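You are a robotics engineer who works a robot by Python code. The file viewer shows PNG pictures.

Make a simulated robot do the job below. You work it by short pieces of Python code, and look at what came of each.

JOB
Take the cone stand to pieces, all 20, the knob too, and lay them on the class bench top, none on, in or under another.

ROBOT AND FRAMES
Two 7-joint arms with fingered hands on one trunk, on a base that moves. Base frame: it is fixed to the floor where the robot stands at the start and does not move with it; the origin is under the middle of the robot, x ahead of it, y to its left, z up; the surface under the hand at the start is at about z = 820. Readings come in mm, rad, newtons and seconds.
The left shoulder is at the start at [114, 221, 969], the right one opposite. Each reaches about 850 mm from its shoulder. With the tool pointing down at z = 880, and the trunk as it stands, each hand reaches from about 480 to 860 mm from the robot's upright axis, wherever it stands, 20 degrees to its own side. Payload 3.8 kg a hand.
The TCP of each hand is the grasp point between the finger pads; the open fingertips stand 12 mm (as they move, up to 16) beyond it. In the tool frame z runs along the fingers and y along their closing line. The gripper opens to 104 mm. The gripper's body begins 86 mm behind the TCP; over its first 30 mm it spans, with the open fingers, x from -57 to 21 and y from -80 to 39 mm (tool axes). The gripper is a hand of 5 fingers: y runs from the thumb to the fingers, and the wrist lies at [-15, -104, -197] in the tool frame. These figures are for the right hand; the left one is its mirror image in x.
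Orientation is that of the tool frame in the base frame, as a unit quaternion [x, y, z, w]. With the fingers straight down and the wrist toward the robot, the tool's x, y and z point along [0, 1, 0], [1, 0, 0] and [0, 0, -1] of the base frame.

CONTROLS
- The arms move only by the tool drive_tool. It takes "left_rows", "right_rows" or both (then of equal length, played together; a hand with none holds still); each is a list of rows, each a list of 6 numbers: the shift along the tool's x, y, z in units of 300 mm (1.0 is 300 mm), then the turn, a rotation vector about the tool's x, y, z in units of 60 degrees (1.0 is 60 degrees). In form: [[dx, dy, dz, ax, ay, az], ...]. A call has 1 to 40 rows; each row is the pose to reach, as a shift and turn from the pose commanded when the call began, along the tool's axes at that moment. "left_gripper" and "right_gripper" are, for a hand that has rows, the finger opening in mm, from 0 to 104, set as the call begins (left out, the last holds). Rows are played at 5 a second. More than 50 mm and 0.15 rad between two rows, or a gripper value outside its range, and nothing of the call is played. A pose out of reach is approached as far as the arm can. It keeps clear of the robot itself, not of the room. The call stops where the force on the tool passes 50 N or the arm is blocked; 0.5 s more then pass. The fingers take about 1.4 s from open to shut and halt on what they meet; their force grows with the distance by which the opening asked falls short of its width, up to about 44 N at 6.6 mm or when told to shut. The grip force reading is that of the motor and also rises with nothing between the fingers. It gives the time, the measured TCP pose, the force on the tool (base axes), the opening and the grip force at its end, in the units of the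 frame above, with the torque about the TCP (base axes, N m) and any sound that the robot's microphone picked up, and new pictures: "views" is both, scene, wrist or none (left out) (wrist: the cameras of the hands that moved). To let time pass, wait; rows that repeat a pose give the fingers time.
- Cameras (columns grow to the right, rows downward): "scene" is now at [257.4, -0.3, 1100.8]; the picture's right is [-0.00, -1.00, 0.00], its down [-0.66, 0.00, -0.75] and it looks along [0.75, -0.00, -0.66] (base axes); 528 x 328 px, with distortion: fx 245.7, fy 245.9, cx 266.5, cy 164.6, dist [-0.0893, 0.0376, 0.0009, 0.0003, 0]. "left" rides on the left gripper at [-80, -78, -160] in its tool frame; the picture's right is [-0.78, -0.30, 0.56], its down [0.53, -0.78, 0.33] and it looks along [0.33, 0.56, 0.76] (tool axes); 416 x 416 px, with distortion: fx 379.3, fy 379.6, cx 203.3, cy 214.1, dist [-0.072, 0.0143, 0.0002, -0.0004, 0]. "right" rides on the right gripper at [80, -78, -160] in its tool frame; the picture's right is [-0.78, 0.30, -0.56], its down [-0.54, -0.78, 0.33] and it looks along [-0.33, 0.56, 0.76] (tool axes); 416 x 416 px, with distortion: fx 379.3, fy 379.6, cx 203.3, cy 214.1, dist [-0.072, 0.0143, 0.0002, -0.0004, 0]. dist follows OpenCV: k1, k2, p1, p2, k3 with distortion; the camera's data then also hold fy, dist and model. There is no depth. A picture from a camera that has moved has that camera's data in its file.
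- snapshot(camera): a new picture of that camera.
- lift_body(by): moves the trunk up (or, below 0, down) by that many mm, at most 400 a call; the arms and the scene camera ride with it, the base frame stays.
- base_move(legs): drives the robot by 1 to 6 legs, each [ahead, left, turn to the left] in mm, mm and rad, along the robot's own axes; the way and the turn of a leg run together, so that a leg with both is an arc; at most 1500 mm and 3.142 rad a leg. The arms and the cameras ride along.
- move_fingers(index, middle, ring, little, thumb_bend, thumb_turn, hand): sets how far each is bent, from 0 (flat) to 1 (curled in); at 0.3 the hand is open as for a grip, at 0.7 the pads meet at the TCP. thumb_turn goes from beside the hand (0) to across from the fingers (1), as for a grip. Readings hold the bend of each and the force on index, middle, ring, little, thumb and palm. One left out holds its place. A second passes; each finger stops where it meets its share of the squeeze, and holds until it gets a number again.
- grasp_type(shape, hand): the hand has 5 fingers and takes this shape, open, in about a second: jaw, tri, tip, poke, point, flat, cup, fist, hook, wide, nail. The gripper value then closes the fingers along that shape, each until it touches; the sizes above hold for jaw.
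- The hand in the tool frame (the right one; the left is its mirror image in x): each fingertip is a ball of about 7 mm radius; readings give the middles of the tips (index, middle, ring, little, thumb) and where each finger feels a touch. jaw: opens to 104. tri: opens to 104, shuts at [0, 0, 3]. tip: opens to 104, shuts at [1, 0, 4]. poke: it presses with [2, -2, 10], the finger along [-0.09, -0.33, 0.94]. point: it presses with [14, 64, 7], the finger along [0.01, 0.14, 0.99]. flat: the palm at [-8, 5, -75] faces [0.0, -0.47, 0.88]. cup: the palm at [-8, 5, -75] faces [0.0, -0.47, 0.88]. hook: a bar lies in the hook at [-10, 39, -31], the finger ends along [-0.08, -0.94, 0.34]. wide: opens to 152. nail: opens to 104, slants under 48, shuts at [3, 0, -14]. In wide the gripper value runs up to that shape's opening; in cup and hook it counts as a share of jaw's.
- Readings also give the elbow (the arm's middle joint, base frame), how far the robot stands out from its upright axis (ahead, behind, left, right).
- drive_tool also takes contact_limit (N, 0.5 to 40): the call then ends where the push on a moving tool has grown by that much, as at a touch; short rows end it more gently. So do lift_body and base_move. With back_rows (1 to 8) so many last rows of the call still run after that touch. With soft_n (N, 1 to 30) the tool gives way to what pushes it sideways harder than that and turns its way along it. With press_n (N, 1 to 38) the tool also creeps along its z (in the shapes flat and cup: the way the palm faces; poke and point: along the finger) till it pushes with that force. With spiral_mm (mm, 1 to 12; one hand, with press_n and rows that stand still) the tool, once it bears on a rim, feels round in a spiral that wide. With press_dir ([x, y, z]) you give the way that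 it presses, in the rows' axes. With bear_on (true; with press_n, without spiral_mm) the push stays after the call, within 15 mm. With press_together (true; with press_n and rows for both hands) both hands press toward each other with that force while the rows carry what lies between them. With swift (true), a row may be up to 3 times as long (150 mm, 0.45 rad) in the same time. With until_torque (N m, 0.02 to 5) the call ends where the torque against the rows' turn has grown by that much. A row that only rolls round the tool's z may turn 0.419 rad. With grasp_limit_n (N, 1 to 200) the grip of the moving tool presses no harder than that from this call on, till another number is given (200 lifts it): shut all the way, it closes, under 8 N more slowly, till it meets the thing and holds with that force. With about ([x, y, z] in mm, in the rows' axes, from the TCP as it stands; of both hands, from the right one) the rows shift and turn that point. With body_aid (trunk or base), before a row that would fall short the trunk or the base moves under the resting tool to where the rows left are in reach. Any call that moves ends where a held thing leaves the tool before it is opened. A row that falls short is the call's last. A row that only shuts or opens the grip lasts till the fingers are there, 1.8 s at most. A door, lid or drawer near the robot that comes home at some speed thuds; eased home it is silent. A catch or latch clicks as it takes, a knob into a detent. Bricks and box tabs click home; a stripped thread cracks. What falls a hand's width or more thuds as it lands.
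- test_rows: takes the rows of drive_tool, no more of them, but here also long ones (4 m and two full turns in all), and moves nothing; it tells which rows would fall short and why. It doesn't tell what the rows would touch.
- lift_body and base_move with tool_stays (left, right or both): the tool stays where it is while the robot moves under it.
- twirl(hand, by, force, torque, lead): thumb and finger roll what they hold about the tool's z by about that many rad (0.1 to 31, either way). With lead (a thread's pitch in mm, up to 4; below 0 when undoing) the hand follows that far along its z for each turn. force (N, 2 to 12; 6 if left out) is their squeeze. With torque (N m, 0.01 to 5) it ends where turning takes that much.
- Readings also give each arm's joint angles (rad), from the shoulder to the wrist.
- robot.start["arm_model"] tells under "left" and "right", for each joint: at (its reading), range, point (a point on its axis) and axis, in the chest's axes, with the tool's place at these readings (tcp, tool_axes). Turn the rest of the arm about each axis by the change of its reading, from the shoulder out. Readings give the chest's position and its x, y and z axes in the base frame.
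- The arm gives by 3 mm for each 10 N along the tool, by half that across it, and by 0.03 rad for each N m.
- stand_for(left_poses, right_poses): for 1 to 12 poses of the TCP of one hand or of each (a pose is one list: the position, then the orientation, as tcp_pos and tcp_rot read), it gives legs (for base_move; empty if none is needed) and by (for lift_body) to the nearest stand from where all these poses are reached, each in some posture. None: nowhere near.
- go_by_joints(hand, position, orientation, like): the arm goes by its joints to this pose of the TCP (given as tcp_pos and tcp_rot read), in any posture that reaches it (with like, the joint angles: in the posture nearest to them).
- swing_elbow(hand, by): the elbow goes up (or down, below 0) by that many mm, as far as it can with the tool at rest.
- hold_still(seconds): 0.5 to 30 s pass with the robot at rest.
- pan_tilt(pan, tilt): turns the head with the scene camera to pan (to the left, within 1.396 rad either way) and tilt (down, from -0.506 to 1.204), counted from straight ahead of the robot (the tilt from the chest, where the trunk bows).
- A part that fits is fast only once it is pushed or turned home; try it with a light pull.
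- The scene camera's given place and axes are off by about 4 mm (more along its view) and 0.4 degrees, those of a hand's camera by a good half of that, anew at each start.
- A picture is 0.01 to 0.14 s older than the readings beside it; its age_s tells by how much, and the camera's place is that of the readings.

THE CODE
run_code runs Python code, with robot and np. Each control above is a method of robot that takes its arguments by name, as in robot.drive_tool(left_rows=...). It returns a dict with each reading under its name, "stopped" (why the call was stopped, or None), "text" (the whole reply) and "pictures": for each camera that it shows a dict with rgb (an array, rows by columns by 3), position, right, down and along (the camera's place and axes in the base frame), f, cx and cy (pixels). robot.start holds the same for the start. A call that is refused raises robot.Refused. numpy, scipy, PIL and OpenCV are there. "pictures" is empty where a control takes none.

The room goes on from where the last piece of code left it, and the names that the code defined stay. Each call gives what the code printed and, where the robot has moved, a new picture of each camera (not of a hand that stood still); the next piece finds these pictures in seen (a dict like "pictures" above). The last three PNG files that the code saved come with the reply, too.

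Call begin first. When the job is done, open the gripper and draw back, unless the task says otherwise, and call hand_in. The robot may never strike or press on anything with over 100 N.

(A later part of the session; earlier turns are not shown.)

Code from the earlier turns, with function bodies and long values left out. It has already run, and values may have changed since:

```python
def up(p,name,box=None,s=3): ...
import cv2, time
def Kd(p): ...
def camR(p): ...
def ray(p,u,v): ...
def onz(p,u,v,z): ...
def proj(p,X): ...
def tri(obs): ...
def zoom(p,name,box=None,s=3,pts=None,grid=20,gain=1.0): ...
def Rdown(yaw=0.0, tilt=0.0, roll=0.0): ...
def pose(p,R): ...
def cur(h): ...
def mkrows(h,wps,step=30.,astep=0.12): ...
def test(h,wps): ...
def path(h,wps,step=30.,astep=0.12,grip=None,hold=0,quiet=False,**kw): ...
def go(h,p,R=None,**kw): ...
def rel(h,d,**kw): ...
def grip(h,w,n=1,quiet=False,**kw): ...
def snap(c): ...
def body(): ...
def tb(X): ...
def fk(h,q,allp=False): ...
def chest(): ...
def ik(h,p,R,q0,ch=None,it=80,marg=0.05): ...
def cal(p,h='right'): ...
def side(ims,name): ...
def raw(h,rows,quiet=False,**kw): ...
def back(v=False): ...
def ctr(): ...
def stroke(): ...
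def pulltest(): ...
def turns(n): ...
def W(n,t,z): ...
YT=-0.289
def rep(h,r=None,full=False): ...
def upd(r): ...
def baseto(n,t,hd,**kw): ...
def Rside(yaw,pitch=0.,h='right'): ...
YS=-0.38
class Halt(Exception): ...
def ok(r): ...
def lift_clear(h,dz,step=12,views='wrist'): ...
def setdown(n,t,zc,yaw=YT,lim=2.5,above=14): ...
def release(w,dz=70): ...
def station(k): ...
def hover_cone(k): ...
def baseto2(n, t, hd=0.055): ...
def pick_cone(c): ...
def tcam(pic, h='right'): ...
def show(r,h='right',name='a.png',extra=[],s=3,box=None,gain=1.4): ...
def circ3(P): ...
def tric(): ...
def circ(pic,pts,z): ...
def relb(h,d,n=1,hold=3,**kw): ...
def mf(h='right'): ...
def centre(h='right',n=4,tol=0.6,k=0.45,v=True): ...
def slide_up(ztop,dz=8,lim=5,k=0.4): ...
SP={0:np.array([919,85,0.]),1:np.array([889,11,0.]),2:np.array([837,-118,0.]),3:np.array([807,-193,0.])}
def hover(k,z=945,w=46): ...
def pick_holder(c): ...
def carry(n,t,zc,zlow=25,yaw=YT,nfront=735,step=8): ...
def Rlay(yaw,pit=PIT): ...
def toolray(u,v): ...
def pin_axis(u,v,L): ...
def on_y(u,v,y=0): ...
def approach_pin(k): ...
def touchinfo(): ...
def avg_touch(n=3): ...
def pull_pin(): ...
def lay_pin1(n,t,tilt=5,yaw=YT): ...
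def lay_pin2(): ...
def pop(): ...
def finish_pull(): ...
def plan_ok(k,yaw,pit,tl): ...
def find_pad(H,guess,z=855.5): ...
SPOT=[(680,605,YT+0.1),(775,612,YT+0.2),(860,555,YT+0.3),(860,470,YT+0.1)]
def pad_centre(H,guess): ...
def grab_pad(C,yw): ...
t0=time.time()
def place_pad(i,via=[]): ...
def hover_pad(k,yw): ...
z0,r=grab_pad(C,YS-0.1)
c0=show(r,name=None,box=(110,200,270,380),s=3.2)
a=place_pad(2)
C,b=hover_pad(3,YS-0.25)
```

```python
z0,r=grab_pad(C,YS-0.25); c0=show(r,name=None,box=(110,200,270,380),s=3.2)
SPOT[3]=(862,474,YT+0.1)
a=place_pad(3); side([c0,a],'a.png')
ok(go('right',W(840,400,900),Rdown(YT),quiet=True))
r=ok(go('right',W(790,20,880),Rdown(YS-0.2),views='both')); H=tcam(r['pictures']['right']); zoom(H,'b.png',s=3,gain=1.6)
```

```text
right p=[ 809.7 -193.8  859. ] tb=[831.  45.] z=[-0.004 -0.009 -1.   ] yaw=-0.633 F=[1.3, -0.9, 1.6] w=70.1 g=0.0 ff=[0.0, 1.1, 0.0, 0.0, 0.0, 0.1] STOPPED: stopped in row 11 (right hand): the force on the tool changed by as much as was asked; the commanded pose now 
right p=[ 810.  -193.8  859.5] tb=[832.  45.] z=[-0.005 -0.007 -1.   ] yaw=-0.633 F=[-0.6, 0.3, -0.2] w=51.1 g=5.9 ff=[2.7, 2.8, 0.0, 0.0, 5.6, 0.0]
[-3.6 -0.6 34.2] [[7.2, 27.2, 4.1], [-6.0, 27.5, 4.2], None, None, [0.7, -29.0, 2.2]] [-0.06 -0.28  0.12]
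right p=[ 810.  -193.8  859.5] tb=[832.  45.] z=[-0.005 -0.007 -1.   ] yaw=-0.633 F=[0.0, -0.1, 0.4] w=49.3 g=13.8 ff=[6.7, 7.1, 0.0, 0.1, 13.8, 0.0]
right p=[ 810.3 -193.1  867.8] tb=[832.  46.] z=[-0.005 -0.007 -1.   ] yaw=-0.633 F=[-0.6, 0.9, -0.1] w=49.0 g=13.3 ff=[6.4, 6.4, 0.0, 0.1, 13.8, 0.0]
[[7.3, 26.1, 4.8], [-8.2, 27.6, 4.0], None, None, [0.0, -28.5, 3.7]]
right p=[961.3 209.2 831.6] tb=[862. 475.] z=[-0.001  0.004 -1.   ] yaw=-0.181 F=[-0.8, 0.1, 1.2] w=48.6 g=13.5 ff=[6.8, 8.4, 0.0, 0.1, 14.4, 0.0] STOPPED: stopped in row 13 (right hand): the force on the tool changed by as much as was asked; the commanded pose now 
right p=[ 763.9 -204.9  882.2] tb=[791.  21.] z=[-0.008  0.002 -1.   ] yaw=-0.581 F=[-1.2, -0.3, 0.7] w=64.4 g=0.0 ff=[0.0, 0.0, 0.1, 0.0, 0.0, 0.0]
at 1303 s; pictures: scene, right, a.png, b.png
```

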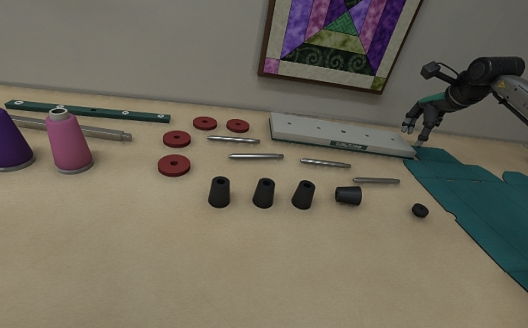

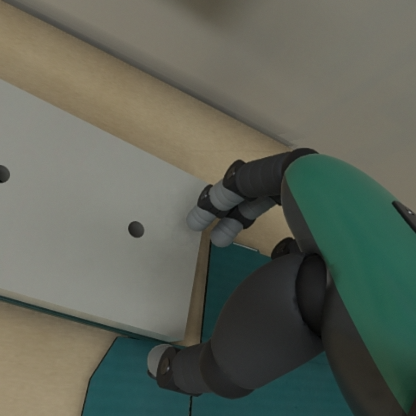

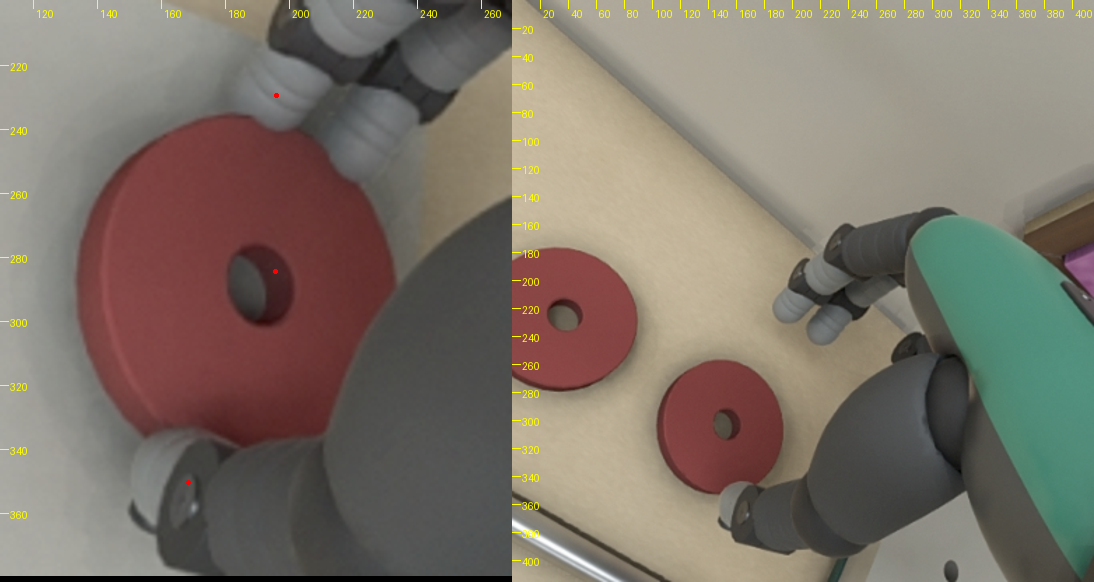

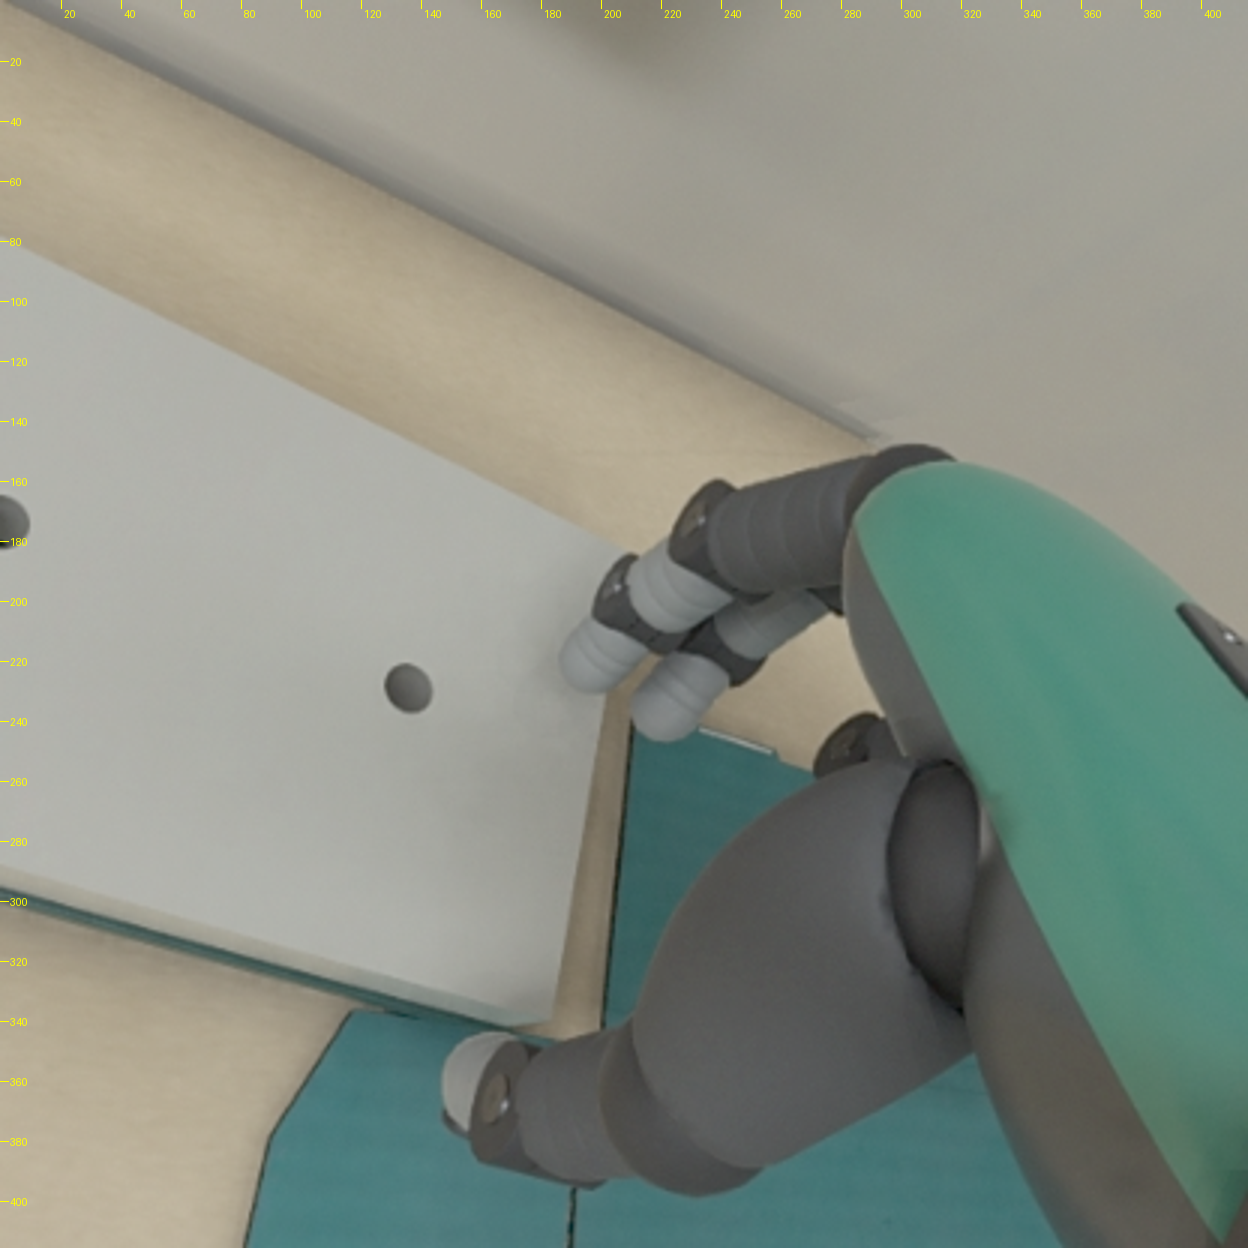

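```python
import inspect
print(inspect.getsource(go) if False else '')
print(cur('right'))
p,R=cur('right')
r=go('right',np.array([p[0],p[1],1040.]),R)
print(r['text'][:1500])
```

```text
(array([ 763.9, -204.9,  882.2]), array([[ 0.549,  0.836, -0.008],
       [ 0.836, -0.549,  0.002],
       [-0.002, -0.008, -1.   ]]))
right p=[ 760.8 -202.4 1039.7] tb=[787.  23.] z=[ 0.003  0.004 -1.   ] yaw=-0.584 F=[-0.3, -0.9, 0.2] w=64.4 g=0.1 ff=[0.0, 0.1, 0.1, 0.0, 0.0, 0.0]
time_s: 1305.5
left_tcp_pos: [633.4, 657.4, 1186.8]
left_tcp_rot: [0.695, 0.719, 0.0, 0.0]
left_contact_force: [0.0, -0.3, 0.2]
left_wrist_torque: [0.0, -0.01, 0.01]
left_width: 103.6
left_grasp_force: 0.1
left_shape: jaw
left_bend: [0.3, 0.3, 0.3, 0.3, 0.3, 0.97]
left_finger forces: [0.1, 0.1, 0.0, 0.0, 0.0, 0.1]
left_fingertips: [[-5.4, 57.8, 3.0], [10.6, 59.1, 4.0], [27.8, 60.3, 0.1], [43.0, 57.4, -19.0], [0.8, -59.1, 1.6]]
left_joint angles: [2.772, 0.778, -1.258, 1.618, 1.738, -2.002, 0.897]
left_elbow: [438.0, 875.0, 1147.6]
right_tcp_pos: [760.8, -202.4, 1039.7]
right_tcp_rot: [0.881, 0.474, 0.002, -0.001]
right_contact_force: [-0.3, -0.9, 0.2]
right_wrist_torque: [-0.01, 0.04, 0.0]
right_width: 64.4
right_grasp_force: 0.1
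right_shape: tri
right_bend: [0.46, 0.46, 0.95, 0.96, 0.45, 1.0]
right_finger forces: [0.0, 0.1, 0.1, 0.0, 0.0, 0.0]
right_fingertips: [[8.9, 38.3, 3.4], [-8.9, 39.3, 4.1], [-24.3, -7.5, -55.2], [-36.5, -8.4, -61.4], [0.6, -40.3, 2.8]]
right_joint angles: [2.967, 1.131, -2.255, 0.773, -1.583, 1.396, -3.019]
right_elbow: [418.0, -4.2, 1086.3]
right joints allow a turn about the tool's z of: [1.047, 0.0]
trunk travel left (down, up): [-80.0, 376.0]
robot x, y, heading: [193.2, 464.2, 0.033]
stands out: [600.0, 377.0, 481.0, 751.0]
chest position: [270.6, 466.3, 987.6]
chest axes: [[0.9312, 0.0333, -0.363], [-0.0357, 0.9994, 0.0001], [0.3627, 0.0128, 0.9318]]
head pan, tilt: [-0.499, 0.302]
at 1306 s; pictures: scene, right
```

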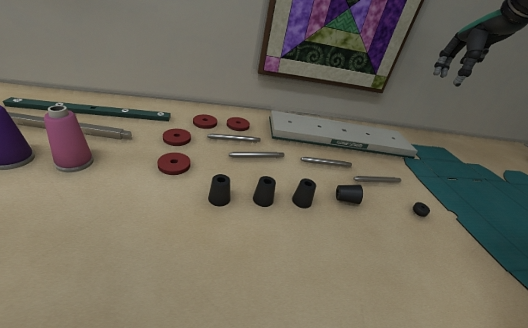

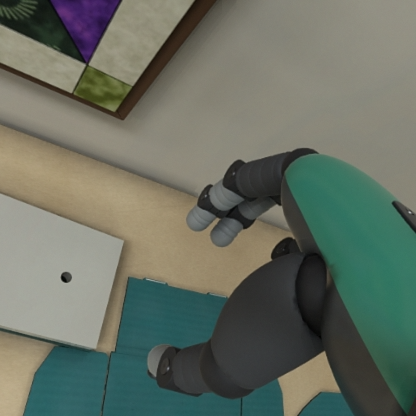

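```python
p,R=cur('right')
tgt=W(600,150,1100)
print(test('right',[(tgt,R)]))
r=go('right',tgt,R,grip=104)
r1=robot.pan_tilt(pan=0.5,tilt=0.35); 
from PIL import Image
def sv(p,name,s=2):
    im=Image.fromarray(np.asarray(p['rgb']).astype('uint8')); im=im.resize((im.width*s,im.height*s),Image.LANCZOS); im.save(name)
sv(r1['pictures']['scene'],'fin_left.png')
r2=robot.pan_tilt(pan=-0.4,tilt=0.3); sv(r2['pictures']['scene'],'fin_right.png')
r3=robot.pan_tilt(pan=0.0,tilt=0.3); sv(r3['pictures']['scene'],'fin_mid.png')
```

```text
{'stopped': None, 'text': 'right hand would fall short: row 6 (row 6: joint 1, 6 at its end (1 is at the shoulder); short by 26.0 mm and 0.0 rad; another posture of the arm reaches the last pose; with body_aid the robot looks for a place from which the rows are in reach)\nright fingertips at the last pose, as now bent (base frame): [[659.0, -44.0, 1096.0], [649.0, -59.0, 1096.0], [602.0, -47.0, 1155.0], [594.0, -56.0, 1162.0], [588.0, -8.0, 1097.0]]', 'right hand would fall short': 'row 6 (row 6: joint 1, 6 at its end (1 is at the shoulder); short by 26.0 mm and 0.0 rad; another posture of the arm reaches the last pose; with body_aid the robot looks for a place from which the rows are in reach)', 'right fingertips at the last pose, as now bent (base frame)': [[659.0, -44.0, 1096.0], [649.0, -59.0, 1096.0], [602.0, -47.0, 1155.0], [594.0, -56.0, 1162.0], [588.0, -8.0, 1097.0]], 'pictures': {}}
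right p=[ 638.2  -50.3 1092.2] tb=[626. 134.] z=[-0.006  0.003 -1.   ] yaw=-0.583 F=[-0.1, 0.1, 0.1] w=98.0 g=0.0 ff=[0.1, 0.0, 0.0, 0.1, 0.1, 0.0] | right hand out of reach, approached as far as the arm can: row 8 (row 8: joint 1, 6 at its end (1 is at the shoulder); short by 31.0 mm and 0.0 rad)
at 1312 s; pictures: scene, right, fin_left.png, fin_right.png, fin_mid.png
```

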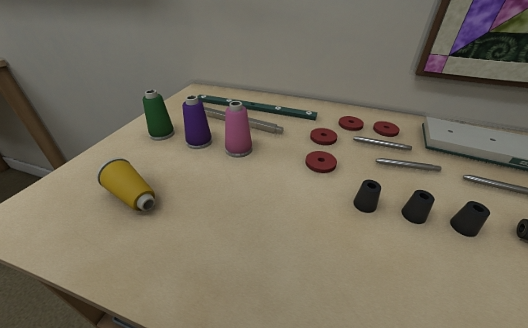

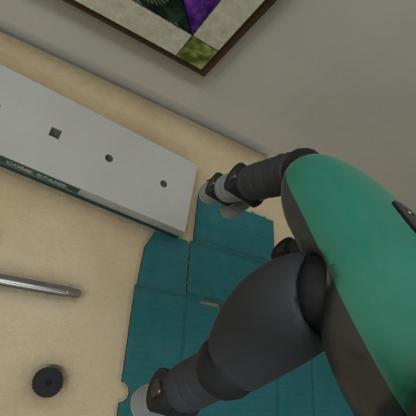

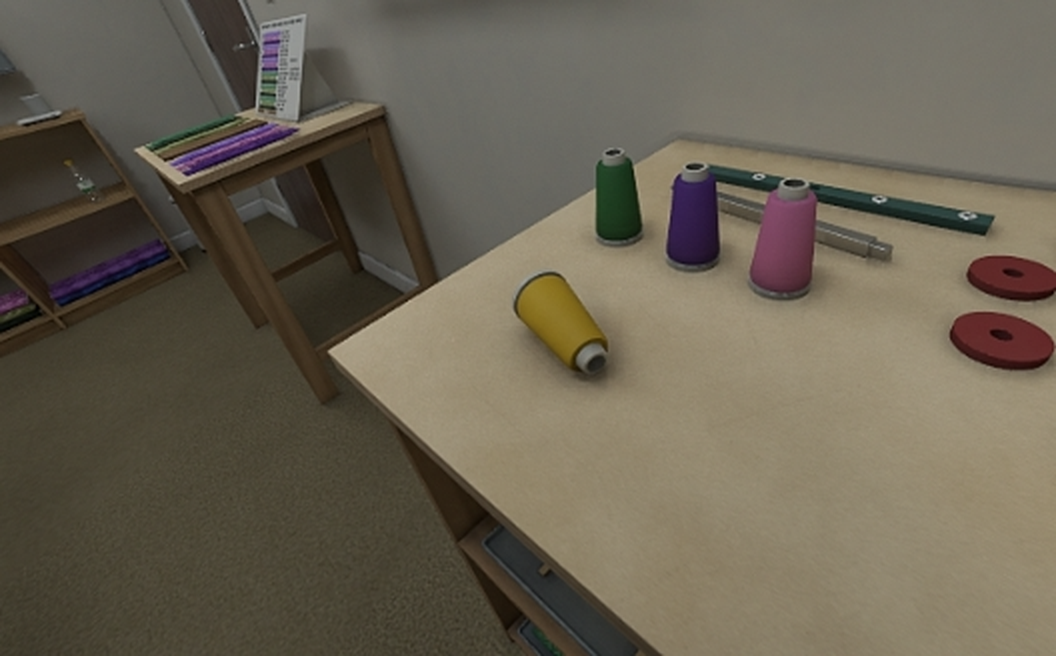

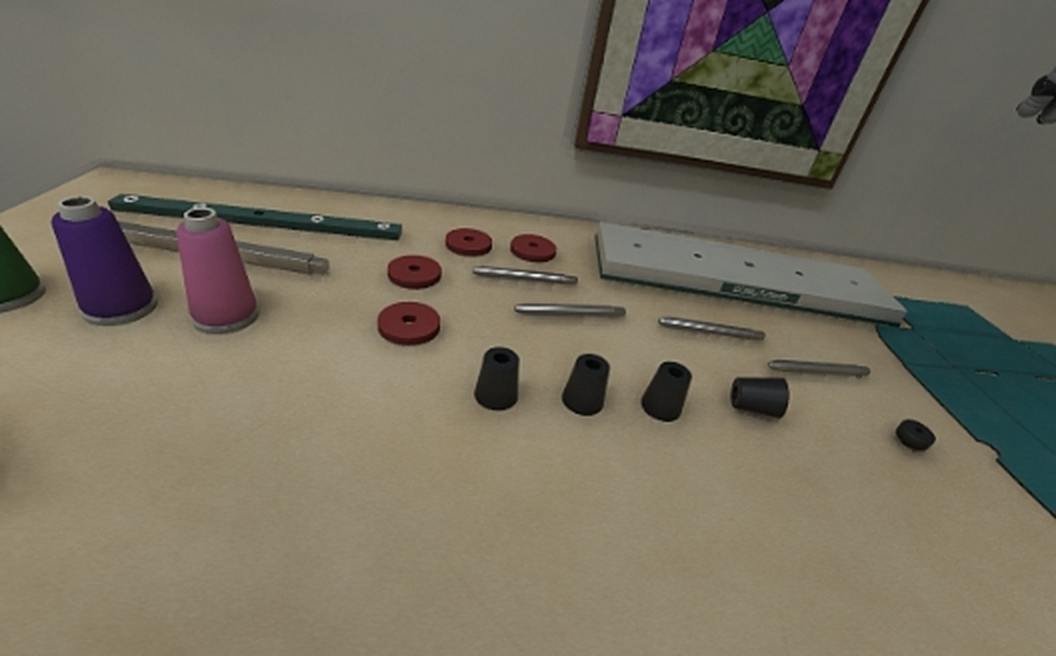

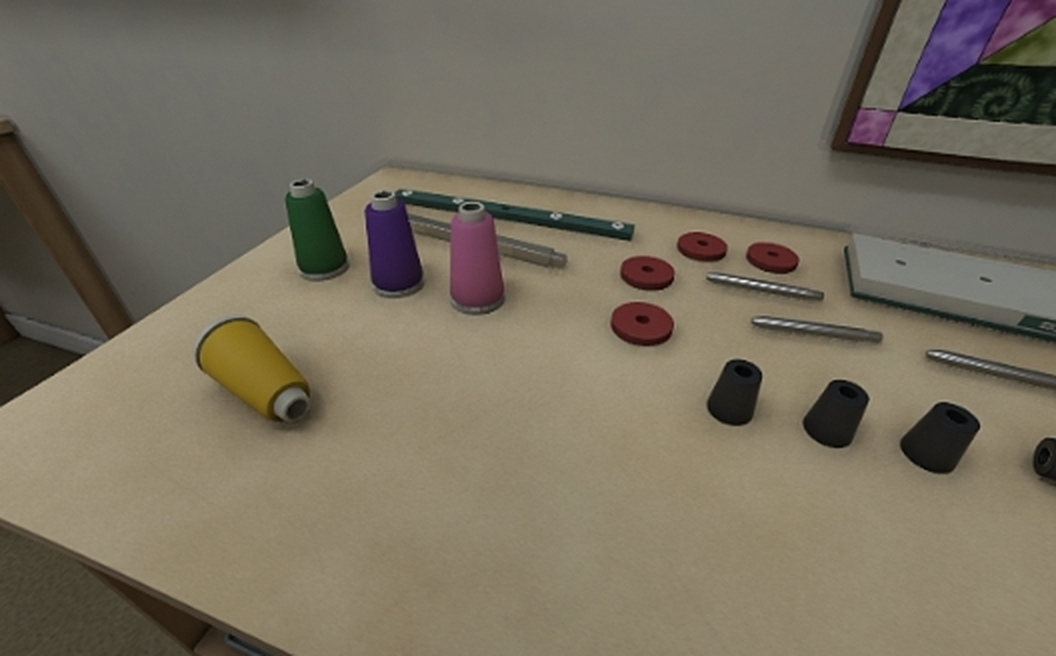

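```python
import cv2
def pic():
    s=robot.snapshot(camera='scene'); return s['pictures']['scene']
out=[]
for k,(pan,tilt) in enumerate([(0.0,0.3),(-0.4,0.3)]):
    robot.pan_tilt(pan=pan,tilt=tilt); robot.hold_still(seconds=1)
    a=pic(); rr=robot.hold_still(seconds=15); b=pic()
    A=cv2.GaussianBlur(np.asarray(a['rgb']).astype('float32'),(5,5),0); B=cv2.GaussianBlur(np.asarray(b['rgb']).astype('float32'),(5,5),0)
    d=np.abs(A-B*(A.mean()/B.mean())).max(2)
    print(pan,'max diff',d.max().round(1),'n>15:',int((d>15).sum()), 'sound:',[l for l in rr['text'].split('\n') if 'sound' in l.lower() or 'heard' in l.lower()])
    sv(b,f'rest{k}.png')
print(rr['right_tcp_pos'],rr['right_width'],rr['left_tcp_pos'],rr['left_width'],rr['right_contact_force'],rr['left_contact_force'])
```

```text
0.0 max diff 6.1 n>15: 0 sound: []
-0.4 max diff 5.4 n>15: 0 sound: []
[638.2, -50.2, 1092.2] 98.0 [633.6, 657.7, 1186.5] 103.6 [0.7, 0.5, 0.0] [-0.1, 0.0, 0.1]
at 1346 s; pictures: scene, rest0.png, rest1.png
```

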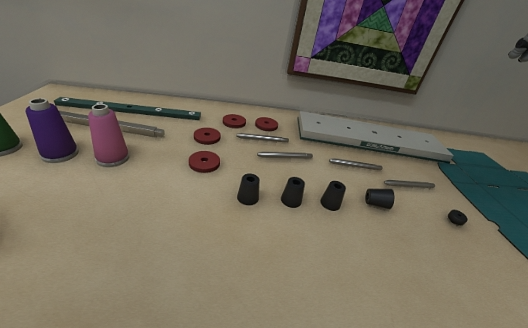

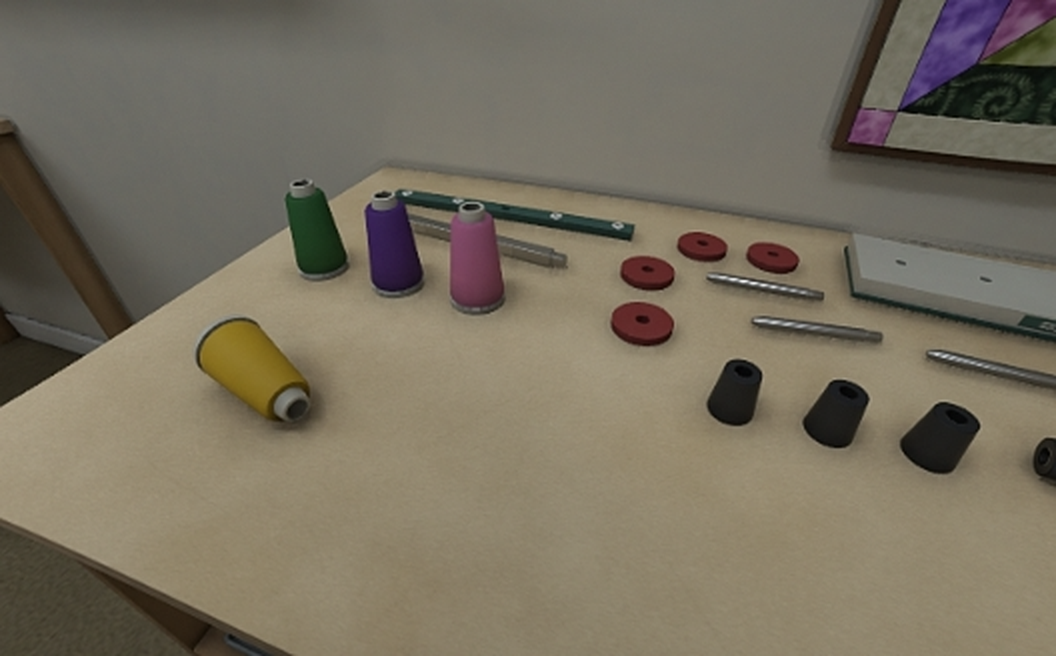

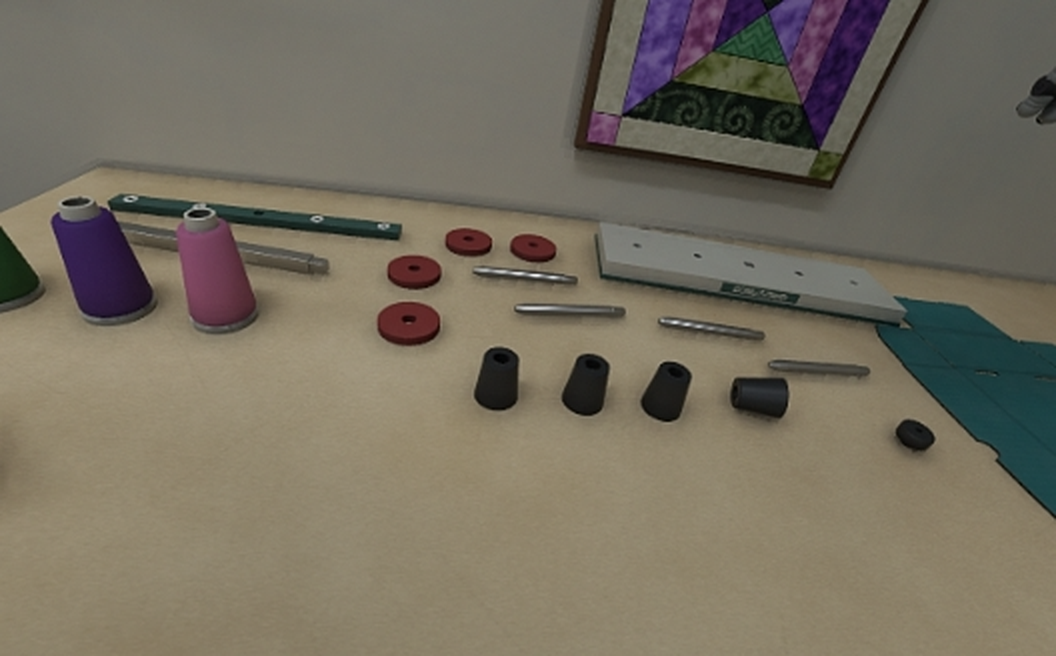

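Request:
hand_in()

```text
Handed in.
```

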